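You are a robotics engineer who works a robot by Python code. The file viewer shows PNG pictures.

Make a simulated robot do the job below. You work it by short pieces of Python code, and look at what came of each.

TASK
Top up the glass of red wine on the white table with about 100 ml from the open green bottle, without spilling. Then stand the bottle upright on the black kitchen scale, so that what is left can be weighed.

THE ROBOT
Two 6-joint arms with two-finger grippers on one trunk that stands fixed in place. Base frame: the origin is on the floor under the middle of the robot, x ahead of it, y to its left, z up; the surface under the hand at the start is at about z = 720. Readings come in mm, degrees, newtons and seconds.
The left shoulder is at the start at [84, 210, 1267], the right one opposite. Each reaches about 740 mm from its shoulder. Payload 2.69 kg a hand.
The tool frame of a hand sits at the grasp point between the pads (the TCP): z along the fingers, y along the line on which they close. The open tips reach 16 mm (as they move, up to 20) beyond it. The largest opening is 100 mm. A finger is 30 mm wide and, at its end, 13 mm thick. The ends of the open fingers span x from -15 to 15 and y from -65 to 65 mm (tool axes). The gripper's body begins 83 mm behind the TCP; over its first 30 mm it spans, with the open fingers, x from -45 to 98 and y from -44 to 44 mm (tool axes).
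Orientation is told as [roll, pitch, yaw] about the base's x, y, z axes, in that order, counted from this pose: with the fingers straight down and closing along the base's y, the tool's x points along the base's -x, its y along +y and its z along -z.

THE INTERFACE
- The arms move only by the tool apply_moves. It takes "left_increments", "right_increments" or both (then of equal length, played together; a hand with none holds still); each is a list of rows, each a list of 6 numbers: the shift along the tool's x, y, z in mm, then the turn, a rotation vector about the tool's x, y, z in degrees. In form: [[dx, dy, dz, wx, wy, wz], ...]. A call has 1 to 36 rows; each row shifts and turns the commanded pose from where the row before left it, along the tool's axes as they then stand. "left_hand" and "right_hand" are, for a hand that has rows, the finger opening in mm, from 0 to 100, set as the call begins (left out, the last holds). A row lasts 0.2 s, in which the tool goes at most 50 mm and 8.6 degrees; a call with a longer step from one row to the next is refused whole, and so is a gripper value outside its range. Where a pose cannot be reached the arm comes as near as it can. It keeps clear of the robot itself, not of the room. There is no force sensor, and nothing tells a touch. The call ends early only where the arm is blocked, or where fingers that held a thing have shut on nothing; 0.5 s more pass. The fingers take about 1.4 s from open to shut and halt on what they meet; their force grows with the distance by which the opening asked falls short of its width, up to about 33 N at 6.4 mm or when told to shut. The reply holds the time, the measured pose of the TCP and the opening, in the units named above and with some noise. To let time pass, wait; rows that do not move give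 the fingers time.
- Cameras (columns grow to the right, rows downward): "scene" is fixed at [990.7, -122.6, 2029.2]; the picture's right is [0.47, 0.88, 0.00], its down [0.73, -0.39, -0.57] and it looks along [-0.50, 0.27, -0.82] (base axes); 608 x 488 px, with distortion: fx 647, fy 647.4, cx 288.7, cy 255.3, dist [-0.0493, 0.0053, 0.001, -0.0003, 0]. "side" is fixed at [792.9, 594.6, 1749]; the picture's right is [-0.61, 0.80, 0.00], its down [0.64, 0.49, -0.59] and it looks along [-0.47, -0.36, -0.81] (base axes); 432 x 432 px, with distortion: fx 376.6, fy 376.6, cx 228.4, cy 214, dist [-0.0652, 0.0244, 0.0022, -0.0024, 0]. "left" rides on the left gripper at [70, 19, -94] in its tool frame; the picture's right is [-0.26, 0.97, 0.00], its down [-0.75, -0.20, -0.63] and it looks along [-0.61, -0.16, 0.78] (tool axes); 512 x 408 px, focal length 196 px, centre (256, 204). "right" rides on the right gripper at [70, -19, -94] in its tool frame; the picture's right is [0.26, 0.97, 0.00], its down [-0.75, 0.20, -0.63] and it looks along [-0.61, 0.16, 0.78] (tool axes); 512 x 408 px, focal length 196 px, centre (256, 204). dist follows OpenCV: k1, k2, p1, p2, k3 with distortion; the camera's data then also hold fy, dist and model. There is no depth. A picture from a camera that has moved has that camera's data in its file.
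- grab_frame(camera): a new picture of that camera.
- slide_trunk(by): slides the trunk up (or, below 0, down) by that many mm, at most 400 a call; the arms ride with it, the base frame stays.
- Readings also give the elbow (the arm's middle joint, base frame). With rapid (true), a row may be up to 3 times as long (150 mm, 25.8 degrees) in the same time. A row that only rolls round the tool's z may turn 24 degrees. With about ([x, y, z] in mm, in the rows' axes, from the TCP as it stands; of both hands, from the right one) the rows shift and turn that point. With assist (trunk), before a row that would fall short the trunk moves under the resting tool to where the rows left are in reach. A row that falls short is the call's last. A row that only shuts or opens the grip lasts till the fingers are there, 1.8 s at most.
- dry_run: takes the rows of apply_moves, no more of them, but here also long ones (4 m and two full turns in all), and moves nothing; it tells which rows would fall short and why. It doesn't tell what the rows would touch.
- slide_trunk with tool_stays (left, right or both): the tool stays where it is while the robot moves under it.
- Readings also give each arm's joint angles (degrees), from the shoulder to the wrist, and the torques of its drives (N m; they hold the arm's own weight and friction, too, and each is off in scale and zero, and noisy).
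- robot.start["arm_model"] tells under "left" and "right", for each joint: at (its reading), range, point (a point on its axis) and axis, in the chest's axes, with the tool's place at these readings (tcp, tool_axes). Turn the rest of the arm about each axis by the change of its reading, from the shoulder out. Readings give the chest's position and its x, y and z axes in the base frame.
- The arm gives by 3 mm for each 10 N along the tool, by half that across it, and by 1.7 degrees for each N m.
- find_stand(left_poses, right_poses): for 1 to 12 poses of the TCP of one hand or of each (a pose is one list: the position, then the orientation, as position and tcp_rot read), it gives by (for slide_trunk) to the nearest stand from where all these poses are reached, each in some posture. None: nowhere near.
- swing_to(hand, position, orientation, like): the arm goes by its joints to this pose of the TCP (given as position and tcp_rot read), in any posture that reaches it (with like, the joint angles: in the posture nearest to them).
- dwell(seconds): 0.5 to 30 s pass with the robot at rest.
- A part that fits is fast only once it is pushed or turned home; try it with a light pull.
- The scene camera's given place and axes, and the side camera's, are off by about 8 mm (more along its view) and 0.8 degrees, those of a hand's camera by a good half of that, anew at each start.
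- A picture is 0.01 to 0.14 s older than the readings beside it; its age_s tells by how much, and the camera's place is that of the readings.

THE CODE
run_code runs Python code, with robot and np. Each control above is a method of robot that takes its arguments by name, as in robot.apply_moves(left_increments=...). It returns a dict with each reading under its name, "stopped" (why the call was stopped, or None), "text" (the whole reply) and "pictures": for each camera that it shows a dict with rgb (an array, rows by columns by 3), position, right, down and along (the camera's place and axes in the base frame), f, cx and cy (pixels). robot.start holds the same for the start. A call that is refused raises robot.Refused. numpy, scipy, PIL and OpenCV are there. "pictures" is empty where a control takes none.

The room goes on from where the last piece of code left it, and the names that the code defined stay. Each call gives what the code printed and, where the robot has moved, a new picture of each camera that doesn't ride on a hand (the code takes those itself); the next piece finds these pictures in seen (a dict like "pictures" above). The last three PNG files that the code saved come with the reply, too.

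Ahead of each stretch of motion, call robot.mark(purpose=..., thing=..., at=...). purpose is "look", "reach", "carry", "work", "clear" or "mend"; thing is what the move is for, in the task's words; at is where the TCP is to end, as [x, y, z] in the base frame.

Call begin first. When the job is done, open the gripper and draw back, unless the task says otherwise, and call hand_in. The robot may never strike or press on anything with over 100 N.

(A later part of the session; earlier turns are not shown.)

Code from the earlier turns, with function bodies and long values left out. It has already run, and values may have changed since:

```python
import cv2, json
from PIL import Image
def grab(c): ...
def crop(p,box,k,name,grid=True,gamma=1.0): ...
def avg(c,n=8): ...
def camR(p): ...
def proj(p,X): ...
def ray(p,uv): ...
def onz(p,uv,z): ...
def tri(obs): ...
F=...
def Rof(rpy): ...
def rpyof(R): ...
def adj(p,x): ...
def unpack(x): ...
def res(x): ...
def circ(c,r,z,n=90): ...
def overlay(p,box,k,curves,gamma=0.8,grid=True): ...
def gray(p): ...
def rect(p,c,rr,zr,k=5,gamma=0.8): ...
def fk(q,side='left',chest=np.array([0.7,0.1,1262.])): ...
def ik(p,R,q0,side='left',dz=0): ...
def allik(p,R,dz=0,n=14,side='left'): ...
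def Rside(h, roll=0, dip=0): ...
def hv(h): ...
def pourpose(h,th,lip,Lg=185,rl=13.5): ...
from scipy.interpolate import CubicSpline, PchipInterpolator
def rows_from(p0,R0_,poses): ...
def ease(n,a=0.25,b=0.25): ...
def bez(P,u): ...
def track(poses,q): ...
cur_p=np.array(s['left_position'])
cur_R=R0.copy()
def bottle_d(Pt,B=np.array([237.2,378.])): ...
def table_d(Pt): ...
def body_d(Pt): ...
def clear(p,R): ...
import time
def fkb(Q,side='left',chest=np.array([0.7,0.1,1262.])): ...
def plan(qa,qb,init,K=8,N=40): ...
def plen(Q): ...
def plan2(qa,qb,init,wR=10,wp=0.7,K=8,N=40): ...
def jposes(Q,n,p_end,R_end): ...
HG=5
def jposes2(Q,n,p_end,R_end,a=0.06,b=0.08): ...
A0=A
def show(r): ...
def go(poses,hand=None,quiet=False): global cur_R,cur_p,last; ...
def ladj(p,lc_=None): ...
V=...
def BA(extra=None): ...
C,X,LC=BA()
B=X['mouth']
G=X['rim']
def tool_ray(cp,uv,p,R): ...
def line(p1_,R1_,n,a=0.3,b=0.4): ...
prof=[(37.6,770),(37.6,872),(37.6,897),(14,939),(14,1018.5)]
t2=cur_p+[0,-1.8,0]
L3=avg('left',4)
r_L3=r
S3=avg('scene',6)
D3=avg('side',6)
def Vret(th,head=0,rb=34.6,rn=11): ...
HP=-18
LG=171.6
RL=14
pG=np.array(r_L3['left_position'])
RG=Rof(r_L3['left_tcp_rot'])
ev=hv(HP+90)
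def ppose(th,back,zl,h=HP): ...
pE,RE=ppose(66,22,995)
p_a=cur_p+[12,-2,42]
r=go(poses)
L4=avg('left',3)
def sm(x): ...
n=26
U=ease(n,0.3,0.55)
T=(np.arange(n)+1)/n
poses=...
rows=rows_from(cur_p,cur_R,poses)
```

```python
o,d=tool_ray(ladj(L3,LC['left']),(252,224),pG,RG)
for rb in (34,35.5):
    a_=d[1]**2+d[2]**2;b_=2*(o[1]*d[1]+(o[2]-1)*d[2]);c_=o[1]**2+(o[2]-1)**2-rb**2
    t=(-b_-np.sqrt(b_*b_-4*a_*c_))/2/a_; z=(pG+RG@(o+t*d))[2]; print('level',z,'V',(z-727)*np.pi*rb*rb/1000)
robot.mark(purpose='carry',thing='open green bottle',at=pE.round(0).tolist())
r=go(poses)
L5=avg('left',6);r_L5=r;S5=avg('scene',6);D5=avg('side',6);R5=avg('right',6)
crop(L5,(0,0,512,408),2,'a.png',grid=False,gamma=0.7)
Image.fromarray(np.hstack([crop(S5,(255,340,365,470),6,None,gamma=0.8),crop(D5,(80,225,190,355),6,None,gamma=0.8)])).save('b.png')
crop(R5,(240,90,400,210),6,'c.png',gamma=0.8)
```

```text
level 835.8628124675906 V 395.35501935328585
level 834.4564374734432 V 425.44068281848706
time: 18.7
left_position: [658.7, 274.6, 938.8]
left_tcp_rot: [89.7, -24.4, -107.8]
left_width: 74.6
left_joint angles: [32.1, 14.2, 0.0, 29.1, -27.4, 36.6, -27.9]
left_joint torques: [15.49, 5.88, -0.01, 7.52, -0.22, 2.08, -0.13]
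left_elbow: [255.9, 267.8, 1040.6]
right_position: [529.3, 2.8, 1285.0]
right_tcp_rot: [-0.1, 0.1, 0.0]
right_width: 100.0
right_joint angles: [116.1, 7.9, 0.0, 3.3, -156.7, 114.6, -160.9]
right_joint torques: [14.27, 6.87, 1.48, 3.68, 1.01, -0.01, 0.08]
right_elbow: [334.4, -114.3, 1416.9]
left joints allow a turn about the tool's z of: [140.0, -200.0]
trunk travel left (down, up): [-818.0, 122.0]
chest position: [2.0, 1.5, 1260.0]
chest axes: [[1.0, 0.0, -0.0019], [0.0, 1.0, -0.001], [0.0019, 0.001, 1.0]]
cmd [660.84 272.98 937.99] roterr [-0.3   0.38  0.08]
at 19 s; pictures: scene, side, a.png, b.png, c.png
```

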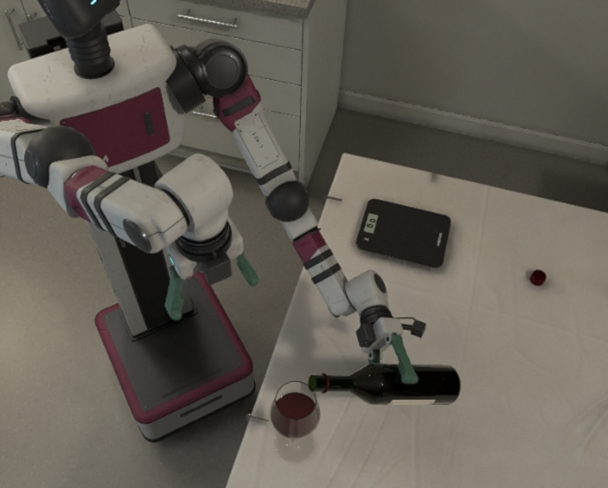

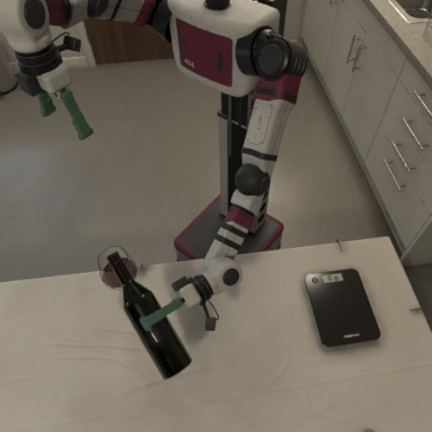

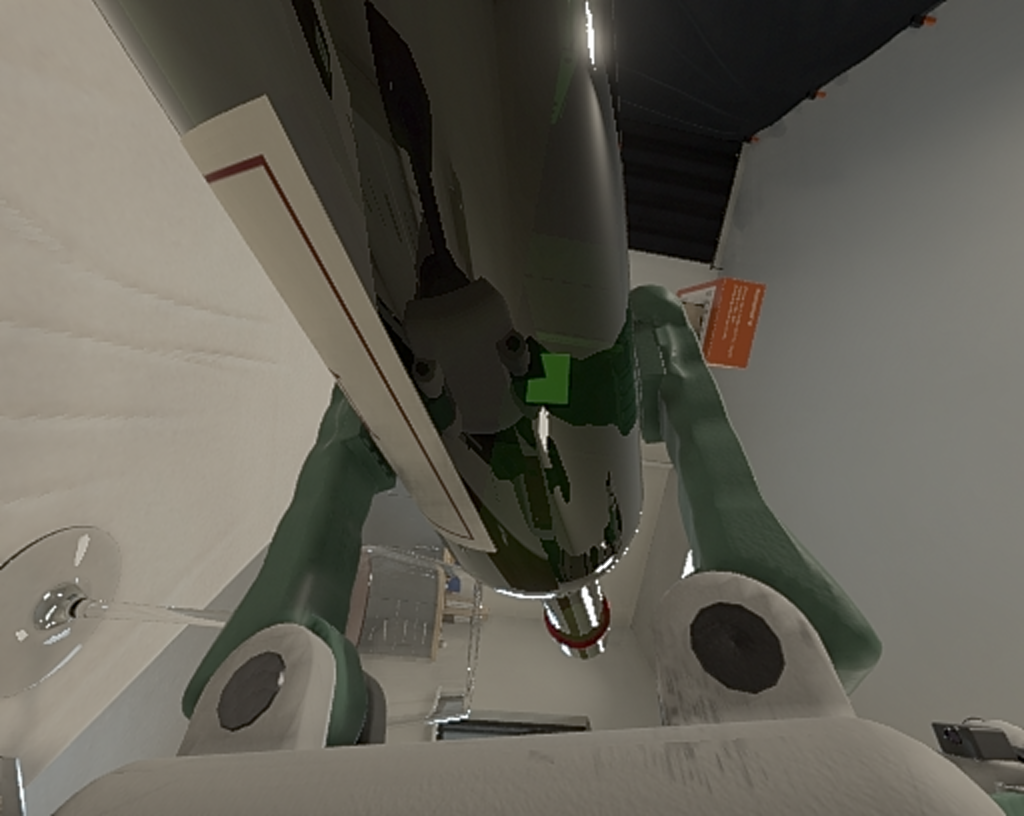

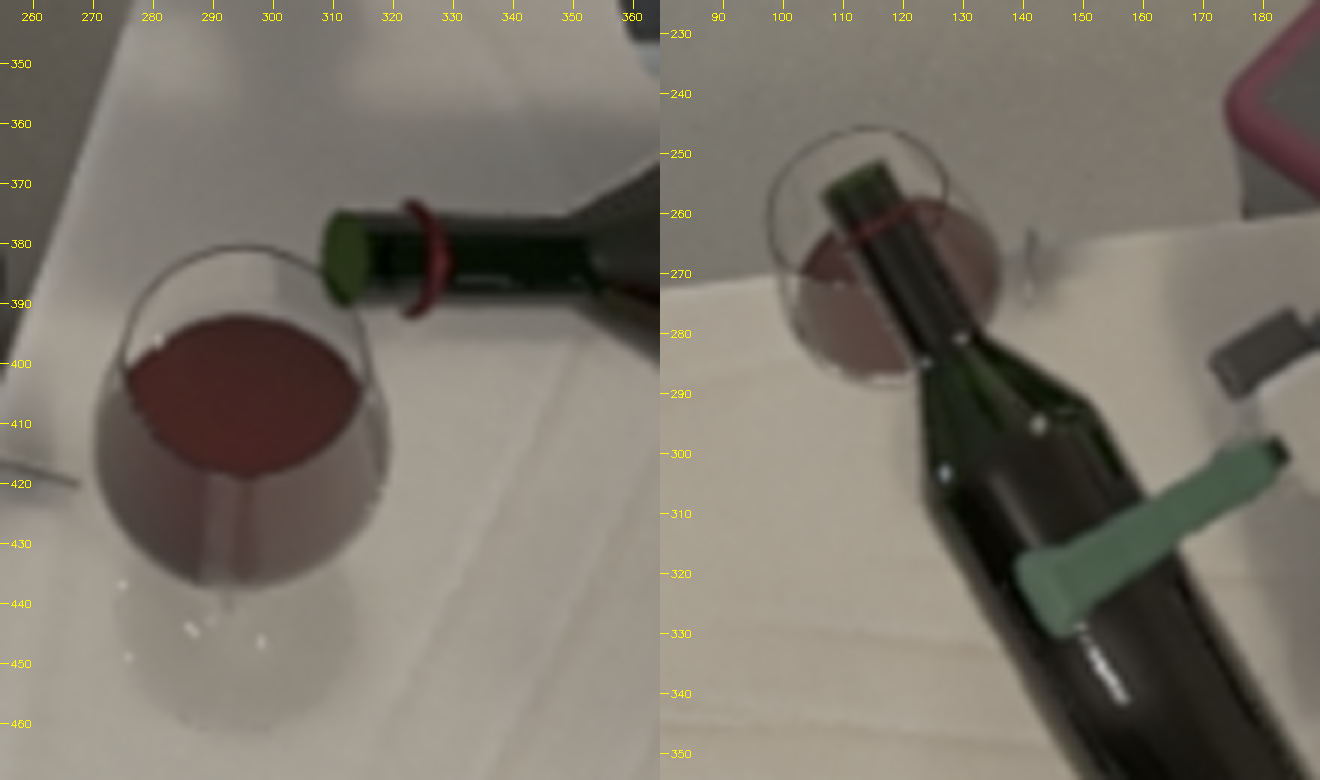

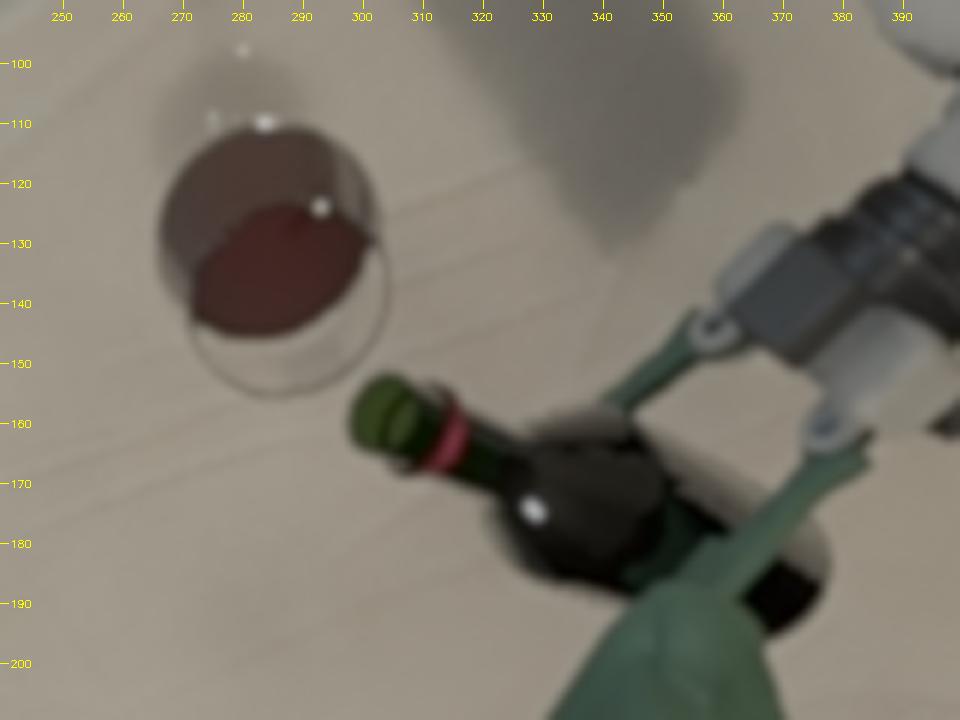

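```python
p5=np.array(r_L5['left_position']);R5m=Rof(r_L5['left_tcp_rot'])
V['L5']=('left',L5);V['R5']=('right',R5)
F['m5']={'scene':(312.2,382.5),'side':(112.2,254.2),'R5':(303.6,158.7),'L5':(291.3,315.2)}
F['rim']['R5']=(287.7,139.8)
C,X,LC=BA(lambda C,X:(X['m5']-(p5+R5m@[-(X['mouth'][2]-pG[2]),-1,1]))/2.5)
G=X['rim']
print('mouth in tool',R5m.T@(X['m5']-p5))
gprof=lambda z: PchipInterpolator([826,835,850,865,877,888,900,920,947.5],[2,18,33,41.5,44.5,45,44.3,41.3,35.7])(z)
cur=[(circ(G,36,G[2]),(0,255,255)),(circ(G,44.5,877),(0,255,0)),(circ(G,40,721),(0,255,255)),(circ(G,45,894),(255,255,0))]
Image.fromarray(np.hstack([overlay(C['L5'],np.array([160,260,260,380]),8,cur,gamma=0.7),overlay(C['L5'],np.array([160,260,260,380]),8,[],gamma=0.7)])).save('a.png')
Image.fromarray(np.hstack([rect(C['L5'],G,55,(810,965),6,0.7),rect(C['L1'],G,55,(810,965),6,0.7)])).save('b.png')
```

```text
25.23983570433176 67 [717.73  58.35  11.59]
[[-6.99 -1.7  -5.06  0.45  0.28 -0.22]
 [ 2.5   3.41  0.21  0.17 -0.15  0.04]
 [ 2.06  0.43  1.56  0.18 -0.13 -0.39]
 [ 0.56  0.01  2.11 -0.34  0.02  0.08]]
mouth [ 237.46  379.59 1017.2 ] [1.78 1.14 1.98]
rim [603.89  97.48 946.22] [1.03 1.37 1.6 ]
foot [603.9   97.47 718.11] [1.14 1.45 2.09]
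disp [203.15 536.46 737.39] [2.8  2.2  3.61]
logo [326.83 660.85 737.41] [2.52 2.43 3.62]
btn [240.52 498.   737.44] [3.28 2.71 3.71]
clip1 [537.91  71.29 721.53] [1.98 2.06 2.01]
clip2 [ 92.47 515.93 721.61] [3.23 2.89 2.23]
clip3 [150.42 767.   721.53] [3.25 3.22 2.23]
cap [528.74 813.07 728.78] [1.86 3.43 3.42]
corner [-57.59 612.19 717.05] [3.19 2.67 2.79]
m5 [ 611.52  126.31 1006.85] [0.88 1.25 1.09]
mouth in tool [-169.83   -2.31    0.43]
at 19 s; pictures: a.png, b.png
```

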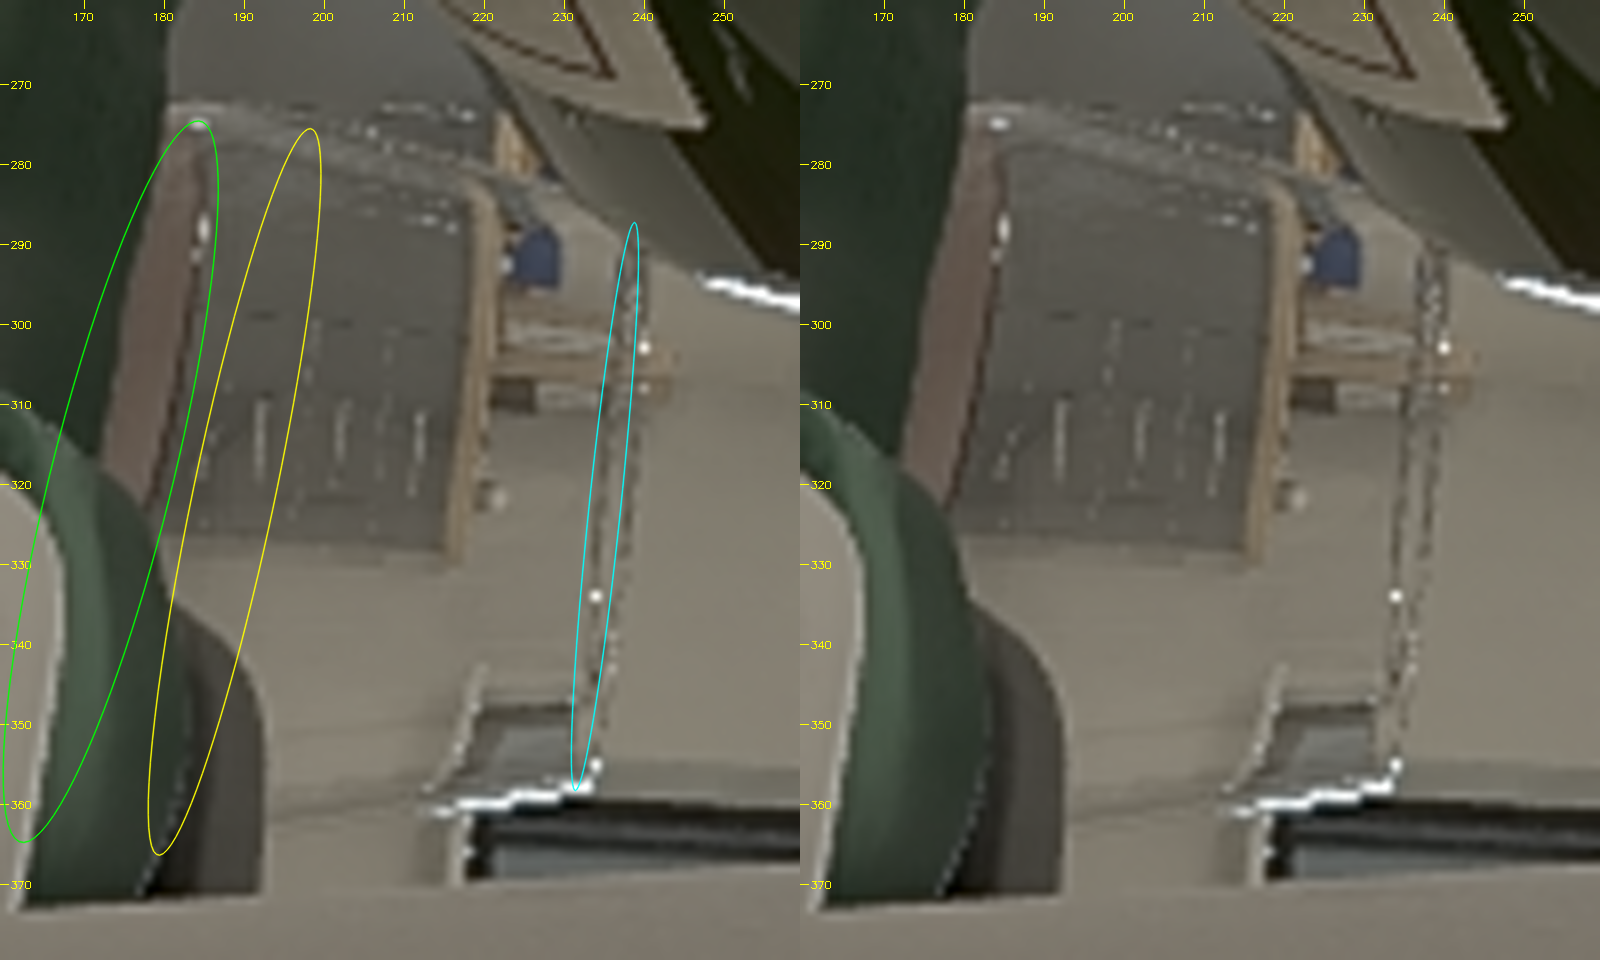

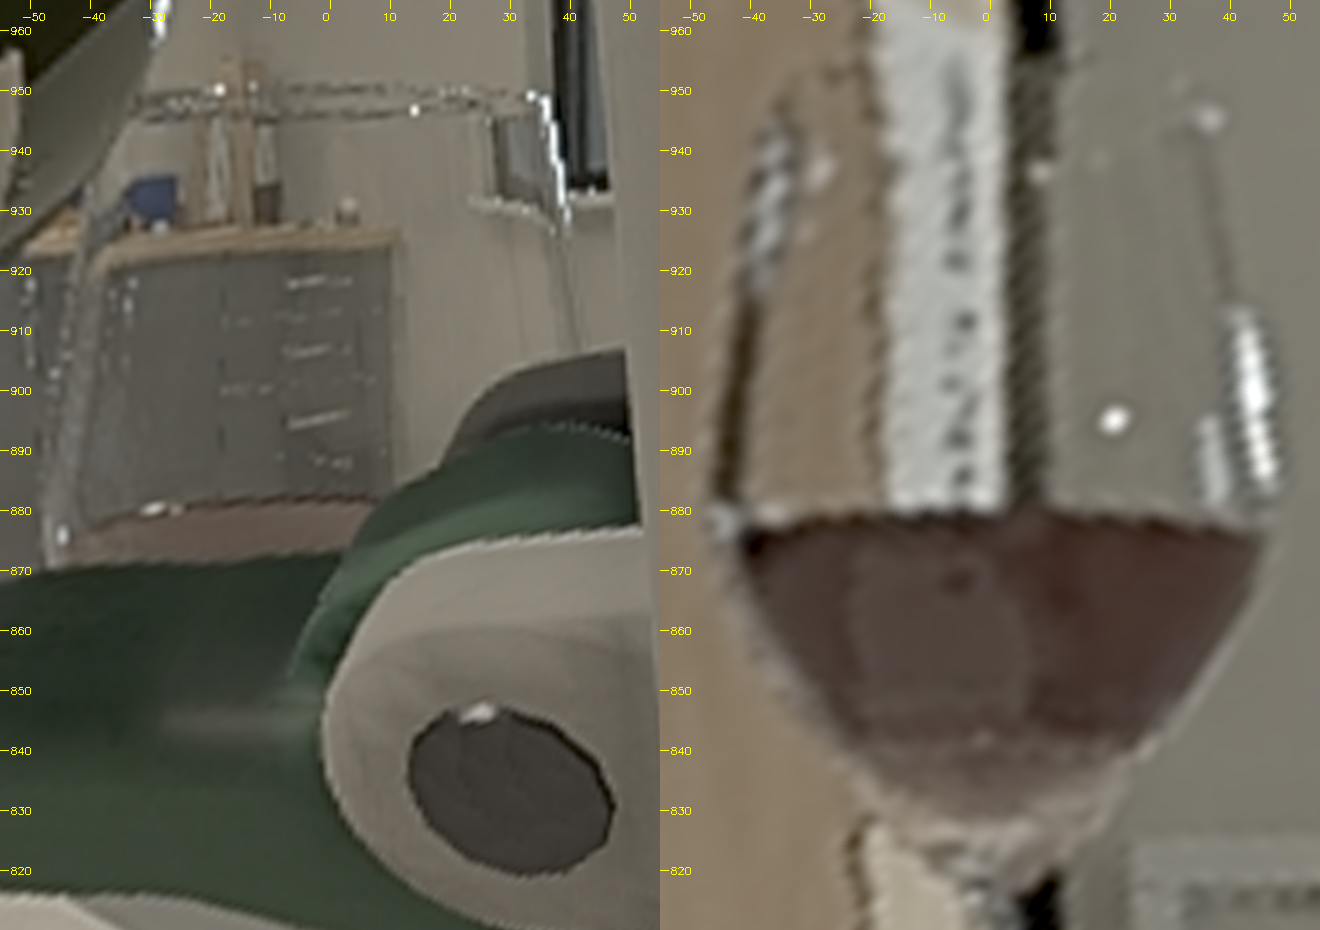

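```python
def samp(p,uv):
    im=p['rgb'].astype(np.float32); uv=uv.astype(np.float32)
    return cv2.remap(im,uv[...,0],uv[...,1],cv2.INTER_LINEAR)
def lin(a): return (np.clip(a,0,255)/255)**2.2
def radial_edges(cp,z,azs,r0=44,w=7):
    out=[]
    for az in azs:
        rr=np.linspace(r0-w,r0+w,57); uv=proj(cp,np.c_[G[0]+rr*np.cos(np.radians(az)),G[1]+rr*np.sin(np.radians(az)),np.full(57,z)])
        g=samp(cp,uv[None])[0][:,1]; lo,hi=g[:8].mean(),g[-8:].mean(); f=(g-lo)/(hi-lo); out.append(rr[-1]-np.trapezoid(f,rr))
    return np.array(out)
def rim_r(cp,azs):
    out=[]
    for az in azs:
        rr=np.linspace(30,42,49); uv=proj(cp,np.c_[G[0]+rr*np.cos(np.radians(az)),G[1]+rr*np.sin(np.radians(az)),np.full(49,G[2])])
        g=samp(cp,uv[None])[0].mean(1); w_=np.maximum(np.linspace(g[0],g[-1],49)-g,0)**2; out.append((w_*rr).sum()/w_.sum())
    return np.array(out)
AZ={}
for c in ['scene','side','left','right']:
    d=G-C[c]['position'];AZ[c]=np.degrees(np.arctan2(d[1],d[0])); azs=AZ[c]+np.arange(-180,180,15)
    print(c,round(AZ[c]),'wine',radial_edges(C[c],875,azs).round(1)); print('    rim',rim_r(C[c],AZ[c]+np.arange(-75,76,15)).round(1))
```

```text
scene 149 wine [43.3 43.3 43.4 44.4 45.1 45.5 47.3 48.2 45.8 44.4 44.8 45.1 45.3 44.8 44.1 42.4 45.  45.9 44.9 43.3 44.3 44.3 44.2 44.8]
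    rim [35.5 35.5 35.9 35.8 35.9 36.3 36.1 35.8 35.6 35.1 35.1]
side -111 wine [41.8 42.9 44.6 44.6 44.  43.9 44.5 44.4 42.7 42.8 45.  45.1 45.  44.9 45.3 45.  41.1 45.6 46.7 44.8 43.6 45.1 42.6 43.6]
    rim [34.8 34.3 36.2 36.1 35.6 35.7 35.7 36.1 36.3 35.5 35.3]
left -21 wine [46.3 47.  47.5 46.9 45.8 44.8 45.9 45.2 41.4 44.6 45.7 45.9 48.3 43.7 44.  43.1 42.4 44.  43.  42.6 43.2 44.4 46.4 46.7]
    rim [37.6 37.6 37.7 37.1 37.2 34.7 35.2 36.6 36.8 35.8 34.8]
right 38 wine [45.4 46.1 46.3 46.6 46.6 45.3 44.8 44.  46.  46.  44.6 44.2 43.6 43.2 43.3 43.  43.7 44.1 45.5 44.9 43.7 44.2 43.9 42.5]
    rim [37.5 37.3 37.5 37.4 33.3 36.3 35.9 36.2 35.6 35.3 36.1]
at 19 s; pictures: none, as the robot has not moved
```

```python
LG=170;RL=16.3
BK,ZL=10,969
pE,RE=ppose(81,BK,ZL)
robot.mark(purpose='work',thing='pour wine from the green bottle into the glass',at=ppose(89,BK,ZL)[0].round(0).tolist())
lip0=cur_p+cur_R@[-LG,-RL,0]; lip1=np.r_[G[:2]+BK*ev[:2],ZL]
poses=[pourpose(HP,66+15*u,lip0+(lip1-lip0)*u,LG,RL) for u in ease(10,0.4,0.5)]
r=go(poses); TH=81
L6=avg('left',4);r_L6=r;S6=avg('scene',4);D6=avg('side',4);R6=avg('right',4)
c6=ladj(L6,LC['left'])
cur=[(circ(G,36,G[2]),(0,255,255)),(circ(G,44.4,875.5),(0,255,0)),(circ(G,43,892),(255,255,0))]
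Image.fromarray(np.hstack([overlay(c6,np.array([160,260,320,380]),6,cur,gamma=0.7),rect(c6,G,55,(860,980),6,0.7)])).save('a.png')
Image.fromarray(np.hstack([crop(S6,(255,340,365,470),5,None,gamma=0.8),crop(D6,(80,225,190,355),5,None,gamma=0.8),crop(R6,(250,80,360,210),5,None,gamma=0.8)])).save('b.png')
```

```text
time: 21.1
left_position: [658.5, 268.7, 958.5]
left_tcp_rot: [90.0, -9.0, -108.0]
left_width: 74.6
left_joint angles: [28.7, 14.4, 0.0, 39.6, -33.0, 30.6, -36.5]
left_joint torques: [15.48, 5.6, 0.05, 7.87, -0.02, 2.07, -0.15]
left_elbow: [238.4, 270.8, 1031.5]
right_position: [529.4, 2.8, 1284.9]
right_tcp_rot: [-0.1, 0.1, 0.0]
right_width: 100.0
right_joint angles: [116.1, 7.9, 0.0, 3.4, -156.7, 114.7, -160.9]
right_joint torques: [13.74, 6.35, 1.41, 3.81, 1.06, 0.02, 0.07]
right_elbow: [334.4, -114.3, 1416.9]
left joints allow a turn about the tool's z of: [130.0, -210.0]
trunk travel left (down, up): [-818.0, 122.0]
chest position: [2.1, 1.5, 1260.0]
chest axes: [[1.0, 0.0, -0.002], [0.0, 1.0, -0.0009], [0.002, 0.0009, 1.0]]
cmd [659.65 269.11 958.51] roterr [ 0.  0. -0.]
at 22 s; pictures: scene, side, a.png, b.png
```

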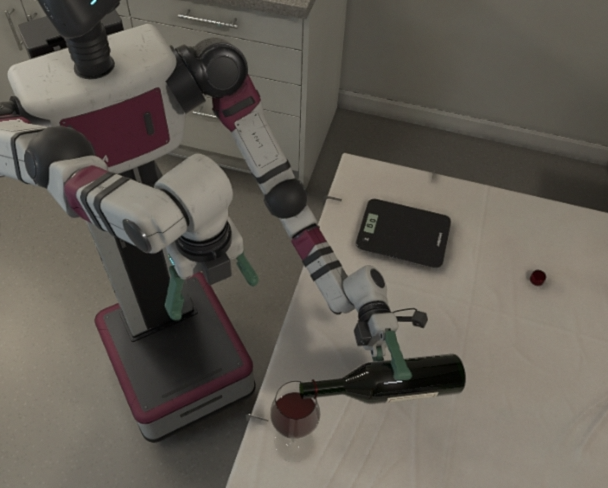

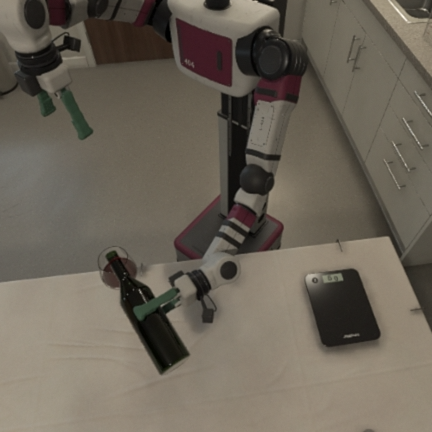

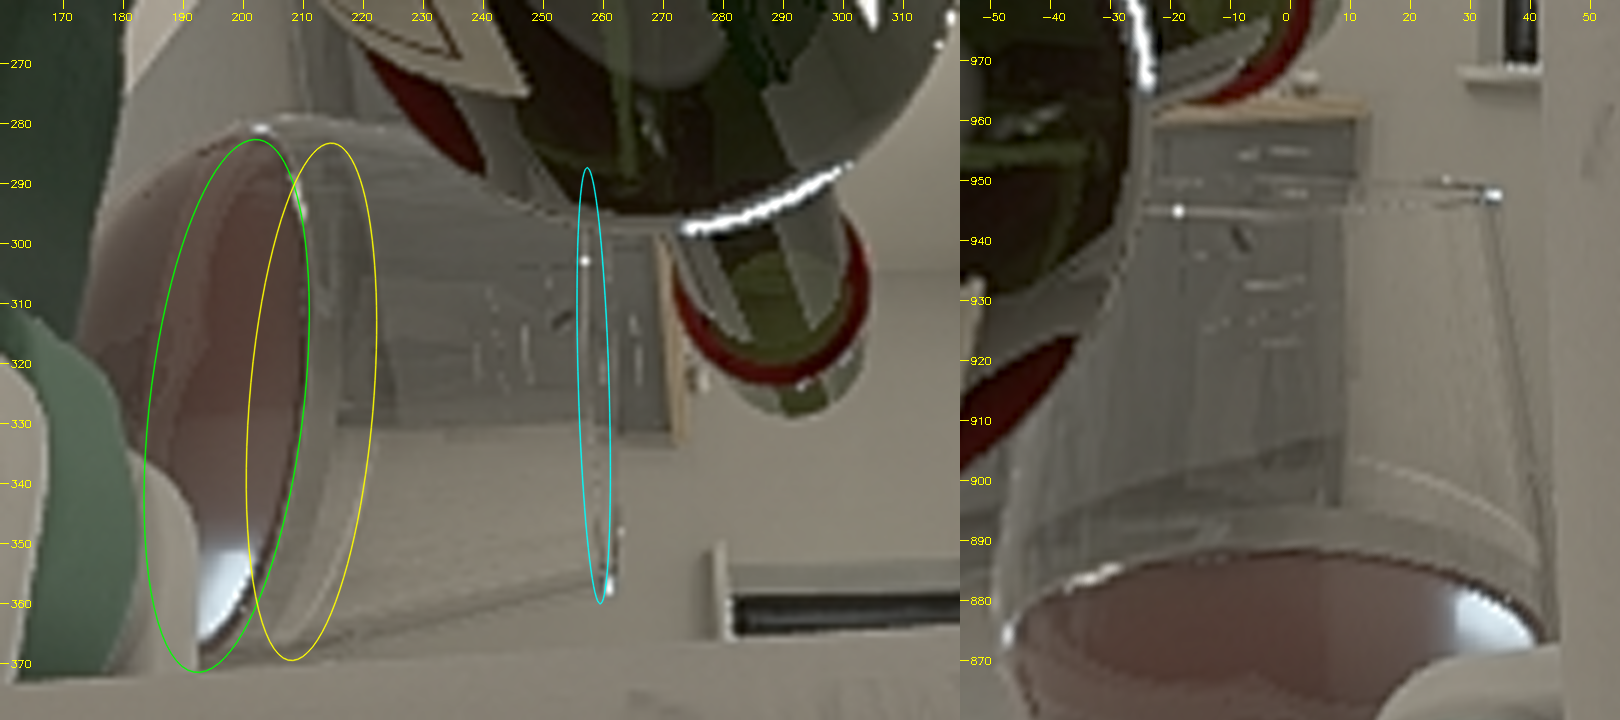

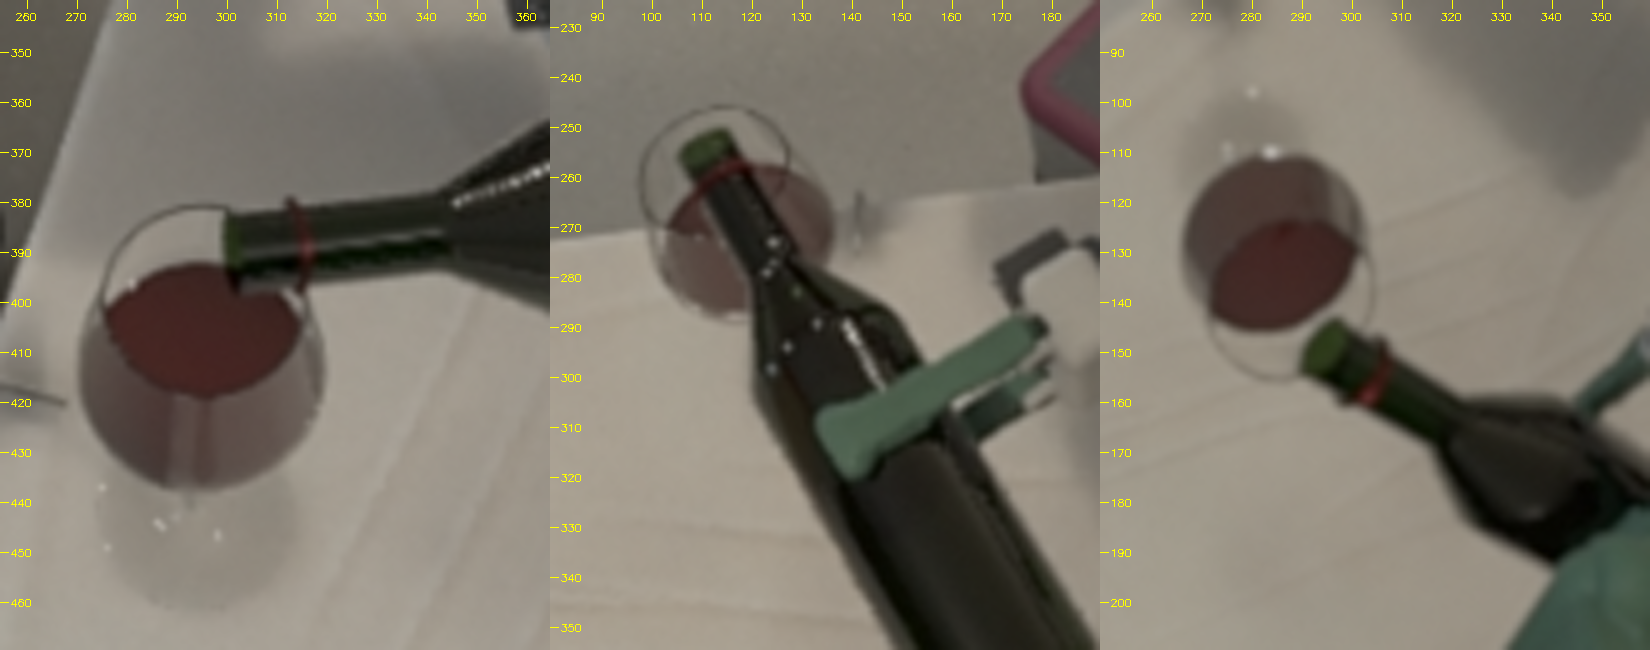

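```python
rin=lambda z: np.interp(z,[850,865,875,882,892,910,947],[33,41,44.4,44.4,43.2,40.8,35.2])
ZS=np.arange(866,925,0.25)
def gauge(p,full=False):
    cp=ladj(p,LC['left']); d=G-cp['position']; az=np.arctan2(d[1],d[0])+np.radians(np.arange(-30,31,3))
    rr=np.minimum(44.4,rin(np.maximum(ZS,875)))
    Pt=np.stack([G[0]+np.outer(np.cos(az),rr),G[1]+np.outer(np.sin(az),rr),np.tile(ZS,(len(az),1))],-1)
    a=samp(cp,proj(cp,Pt.reshape(-1,3)).reshape(len(az),-1,2)); red=(a[...,0]-a[...,1])/(a[...,0]+a[...,1]+1)
    zs=[]
    for row in red:
        m=row>0.065; k=np.argmax(np.cumsum(np.where(m,1,-1))); zs.append(ZS[k] if m[k] else np.nan)
    zs=np.array(zs)
    if full: return zs,red
    return np.nanpercentile(zs,45) if np.isfinite(zs).sum()>5 else np.nan
zs,red=gauge(L6,True);print(zs);print((red[::4,:70:4]*100).round())
print(gauge(L5,True)[0])
t0=time.time(); g=[gauge(grab('left')) for i in range(6)];print(g,time.time()-t0)
t0=time.time();gauge(L6);print(time.time()-t0)
Z0=float(np.mean(g))
def vol(z):
    zz=np.linspace(Z0,z,50); return np.trapezoid(np.pi*rin(zz-Z0+875.3)**2,zz)/1000
print([(dz,round(vol(Z0+dz))) for dz in (5,10,15,16.5,20)])
rr_=robot.grab_frame(camera='left');print(rr_.keys(),rr_.get('time'))
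```

```text
[875.25 875.   875.5  875.25 875.25 875.25 875.25 875.   875.75 875.75 875.75 875.5  875.5  875.5  875.75 876.   875.75 875.75 875.75 875.75 875.75]
[[10. 10. 10. 10. 10. 10. 11. 12. 13.  9.  4.  4.  4.  4.  4.  4.  4.  4.]
 [12. 12. 11. 11. 11. 11. 11. 12. 13.  8.  5.  4.  3.  3.  3.  3.  3.  3.]
 [16. 16. 16. 15. 15. 14. 15. 16. 16. 11.  6.  4.  3.  4.  4.  4.  3.  3.]
 [18. 17. 17. 16. 16. 16. 16. 16. 19. 11.  5.  4.  3.  3.  3.  3.  3.  3.]
 [18. 18. 18. 17. 17. 16. 16. 14. 10.  9.  6.  3.  2.  2.  2.  2.  2.  2.]
 [19. 18. 17. 17. 16. 16. 15. 15. 14. 10.  6.  4.  4.  3.  3.  3.  2.  2.]]
[   nan    nan    nan    nan    nan    nan    nan    nan 875.   875.   875.   875.25 875.   875.   875.   874.75 874.5  874.75 874.75 875.   875.  ]
[np.float64(875.5), np.float64(875.5), np.float64(875.5), np.float64(875.5), np.float64(875.5), np.float64(875.75)] 3.2414426803588867
0.0011668205261230469
[(5, 31), (10, 62), (15, 92), (16.5, 101), (20, 121)]
dict_keys(['stopped', 'text', 'taken', 'pictures']) None
at 22 s; pictures: none, as the robot has not moved
```

```python
for i in range(3):
    rr_=robot.grab_frame(camera='left');print(rr_['taken'],rr_['text'][:300],rr_['pictures']['left']['age_s'])
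```

```text
taken 0.03
 taken 0.03
 taken 0.03
at 22 s; pictures: none, as the robot has not moved
```

```python
robot.mark(purpose='work',thing='pour wine from the green bottle into the glass',at=ppose(88.5,BK,ZL)[0].round(0).tolist())
log=[];frames=[]
def tilt(th,n):
    global TH
    r=go([ppose(TH+(th-TH)*(i+1)/n,BK,ZL) for i in range(n)],quiet=True);TH=th;return r
hold=0
try:
    r=tilt(86.3,7)
    for it in range(22):
        p=grab('left');frames.append(p);z=gauge(p);v=vol(z);t=r['time']
        rate=(v-log[-1][3])/(t-log[-1][0]) if log else v/0.7
        log.append((t,TH,z,v,rate))
        if not np.isfinite(v) or r['stopped']: break
        q_=max(rate*0.85,1.0); tl=(100-v)/q_-1.0
        if tl<1.2: hold=int(np.clip(round(tl/0.2),0,6)); break
        if TH>=92: break
        want=15 if v<55 else 10
        step=0.8 if rate<0.6*want else 0.5 if rate<want else 0.25 if rate<1.4*want else 0.0
        if v>70: step=min(step,0.35)
        r=tilt(TH+step,2 if step>0.4 else 1)
finally:
    r=go([ppose(TH,BK,ZL)]*hold+[ppose(TH+(79-TH)*u,BK,ZL+2*u) for u in (0.35,0.68,0.9,1)]);TH=79
for l in log: print(np.round(l,1))
print('hold',hold)
L7=grab('left');print('now',gauge(L7),vol(gauge(L7)))
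ims=[rect(ladj(p,LC['left']),G,55,(860,990),3,0.7) for p in frames[-11:]+[L7]]
while len(ims)%4: ims.append(ims[0]*0)
Image.fromarray(np.vstack([np.hstack(ims[i:i+4]) for i in range(0,len(ims),4)])).save('a.png')
```

```text
time: 32.7
left_position: [659.8, 268.3, 955.9]
left_tcp_rot: [90.0, -10.8, -108.0]
left_width: 74.6
left_joint angles: [29.3, 14.1, 0.0, 37.8, -31.5, 31.5, -36.5]
left_joint torques: [15.13, 5.57, -0.06, 7.7, -0.24, 1.83, -0.17]
left_elbow: [242.2, 267.0, 1033.0]
right_position: [529.1, 2.6, 1285.1]
right_tcp_rot: [0.0, 0.1, 0.1]
right_width: 100.0
right_joint angles: [116.1, 7.9, 0.0, 3.5, -156.7, 114.7, -160.9]
right_joint torques: [13.64, 6.31, 1.28, 3.6, 1.03, -0.04, 0.08]
right_elbow: [334.4, -114.3, 1416.9]
left joints allow a turn about the tool's z of: [130.0, -210.0]
trunk travel left (down, up): [-818.0, 122.0]
chest position: [1.8, 1.3, 1260.0]
chest axes: [[1.0, 0.0, -0.0018], [0.0, 1.0, -0.0007], [0.0018, 0.0007, 1.0]]
cmd [659.5  268.66 954.56] roterr [ 0.19 -0.06 -0.  ]
[ 23.6  86.3 877.2  10.6  15.1]
[ 24.9  86.6 877.8  13.7   2.4]
[ 26.5  87.4 879.2  23.    5.8]
[ 28.1  88.1 883.   46.2  14.5]
[ 30.   88.6 888.   76.6  16. ]
hold 4
now 890.25 90.02572938976523
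at 34 s; pictures: scene, side, a.png
```

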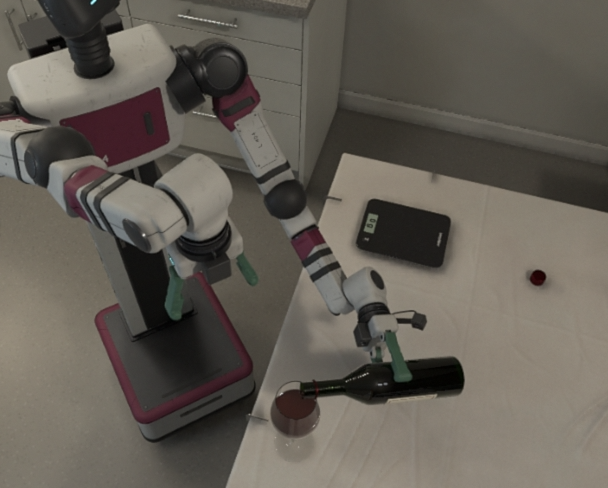

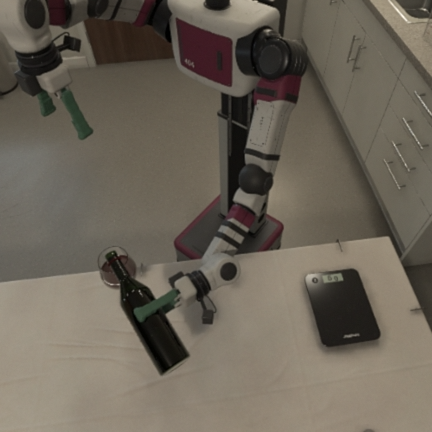

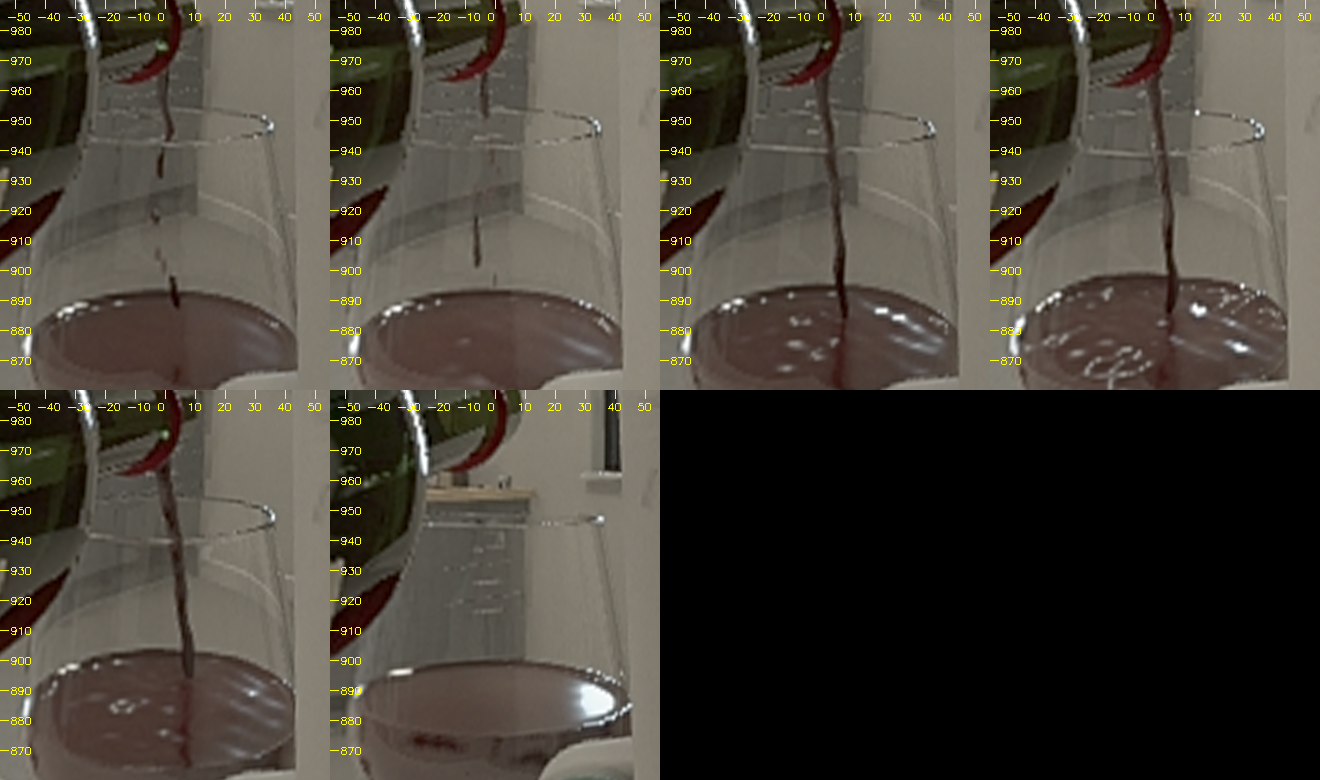

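```python
L7=avg('left',8);S7=avg('scene',8);D7=avg('side',8);R7=avg('right',8)
print(gauge(L7,True)[0],vol(gauge(L7)))
c7=ladj(L7,LC['left'])
Image.fromarray(np.hstack([rect(c6,G,55,(855,960),7,0.7),rect(c7,G,55,(855,960),7,0.7)])).save('a.png')
Image.fromarray(np.vstack([np.hstack([crop(S,(262,375,327,445),7,None,gamma=0.8),crop(D,(85,232,150,302),7,None,gamma=0.8),crop(R_,(252,100,317,170),7,None,gamma=0.8)]) for S,D,R_ in ((S6,D6,R6),(S7,D7,R7))])).save('b.png')
for nm,c,a,b in (('scene','scene',S6,S7),('right','right',R6,R7),('side','side',D6,D7)):
    azs=AZ[c]+np.arange(-105,106,15)
    print(nm,radial_edges(ladj(a,LC[c]),875.3,azs,w=5).round(1)); print(nm,radial_edges(ladj(b,LC[c]),891,azs,r0=43,w=5).round(1))
print(c6['position'],c7['position'])
```

```text
[891.25 891.25 891.   891.5  891.25 891.75 891.   891.25 891.5  891.5  891.25 891.25 891.   891.   891.25 891.25 891.25 891.5  891.25 891.25 891.25] 95.93756117567065
scene [45.5 47.3 47.9 44.6 43.9 45.2 46.1 45.2 44.8 44.2 43.8 43.8 45.6 45.  44.7]
scene [44.3 47.  44.4 44.7 50.4 78.4 48.4 44.5 44.4 43.9 41.9 44.5 44.4 44.8 44.9]
right [44.7 44.7 43.9 44.9 44.8 44.3 44.2 44.  41.4 43.8 43.8 43.1 44.1 45.8 45.7]
right [43.7 43.5 42.9 44.9 44.3 43.7 43.8 43.4 47.1 43.4 43.3 43.2 43.1 44.4 45.9]
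side [44.1 44.5 44.2 42.5 43.4 44.5 46.  45.4 44.8 44.6 44.7 42.  45.1 46.4 44.7]
side [44.5 43.7 43.2 42.4 43.1 42.8 11.4 44.3 43.6 44.3 44.7 42.3 45.3 45.7 41.5]
[592.73 364.46 968.11] [592.15 364.23 961.16]
at 34 s; pictures: a.png, b.png
```

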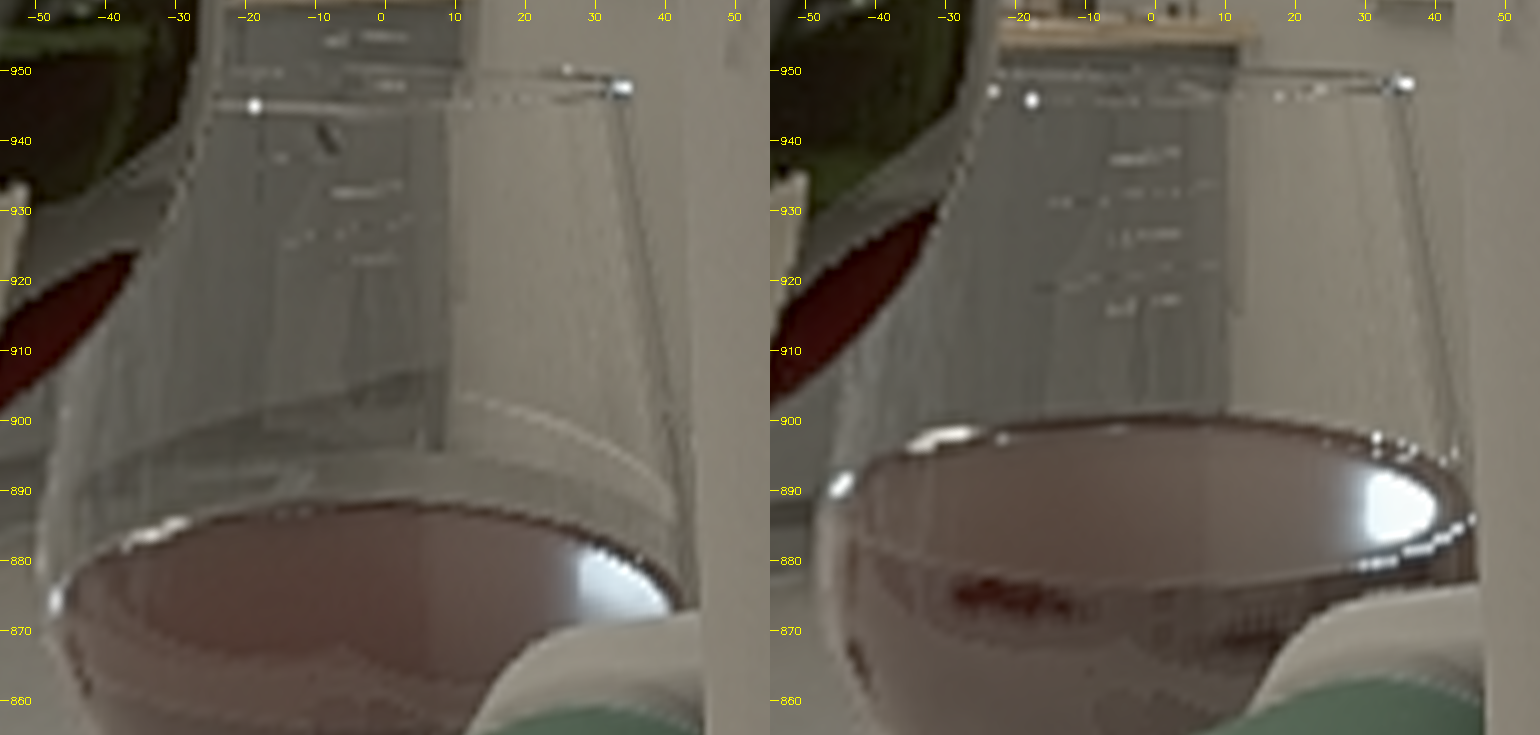

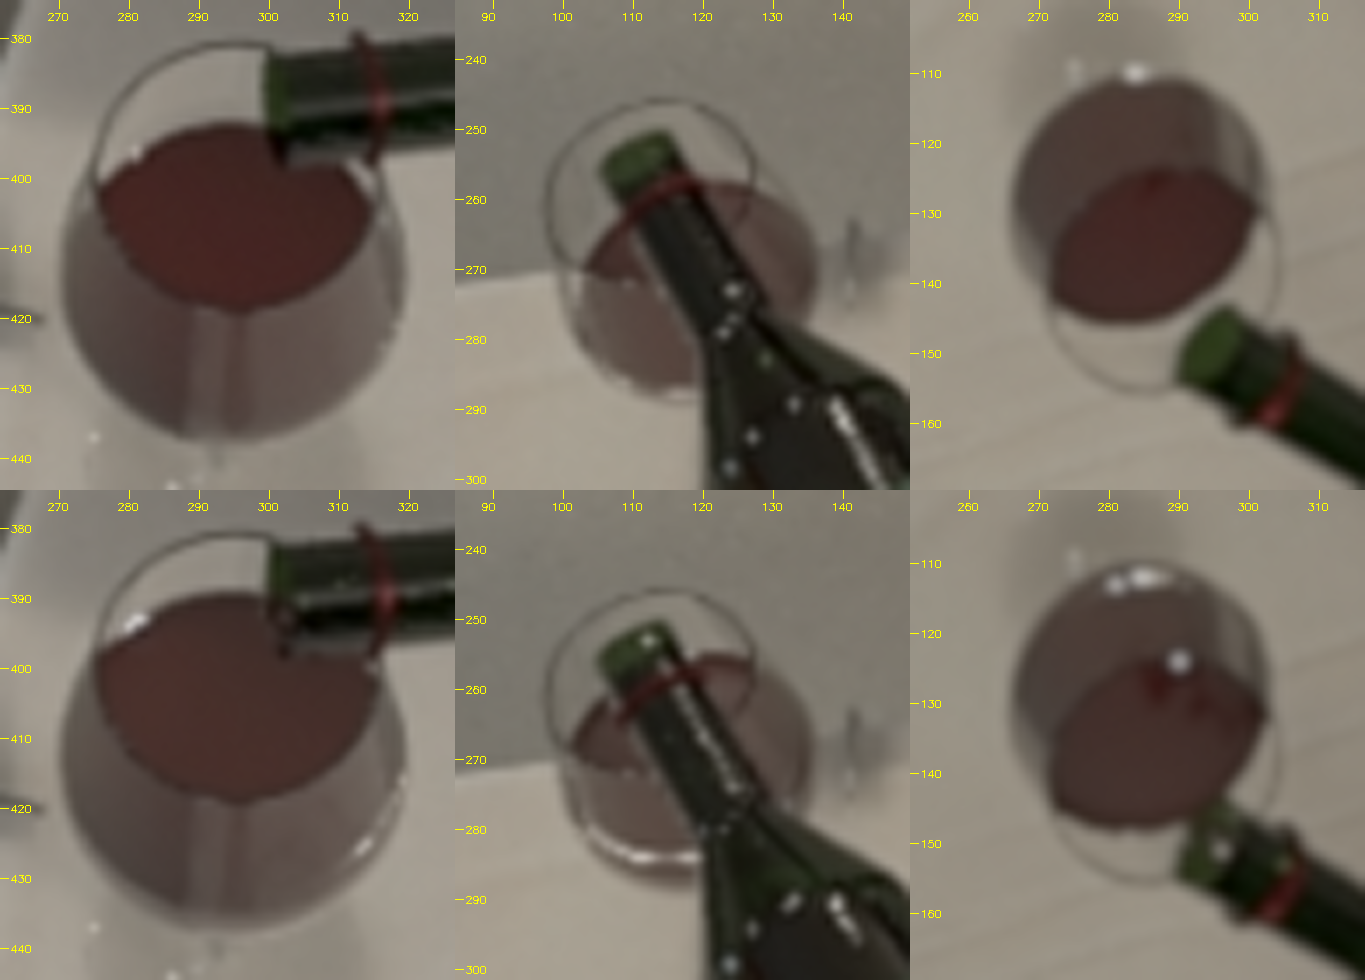

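```python
r=robot.dwell(seconds=2.0);print(r['time'])
L8=avg('left',6);S8=avg('scene',6)
print(gauge(L8,True)[0],vol(gauge(L8)))
c8=ladj(L8,LC['left'])
def enh(a): return np.clip((a.astype(float)-40)*2.4,0,255).astype(np.uint8)
Image.fromarray(np.vstack([np.hstack([enh(rect(c,G,55,(845,910),7,0.7)) for c in cc]) for cc in ((c6,c8),(ladj(frames[0],LC['left']),ladj(frames[4],LC['left'])))])).save('a.png')
Image.fromarray(np.hstack([crop(S,(262,375,327,445),7,None,gamma=0.8) for S in (S6,S7,S8)])).save('b.png')
for S in (S6,S7,S8): print(S['rgb'][402:412,286:300].mean((0,1)),S['rgb'][440:450,330:340].mean((0,1)))
for p in frames:
    a=rect(ladj(p,LC['left']),G,20,(905,925),5,1.0).astype(float)[25:,45:,1]; bg=np.median(a,1,keepdims=True); d=np.maximum(bg-a-4,0); print('stream width',np.mean(d.sum(1)/5/np.maximum(d.max(1),1)).round(1))
```

```text
35.8
[890.25 890.   890.5  890.5  890.25 891.25 891.   890.75 890.5  890.5  890.5  890.5  890.75 890.75 890.5  890.5  890.25 890.5  890.5  890.25 890.5 ] 91.50696207999601
[48.81 23.07 20.84] [143.62 135.28 123.21]
[52.36 31.63 27.62] [143.5  135.27 123.24]
[49.66 23.24 20.73] [143.56 135.23 123.15]
stream width 2.3
stream width 2.6
stream width 2.7
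stream width 2.8
stream width 2.9
at 36 s; pictures: scene, side, a.png, b.png
```

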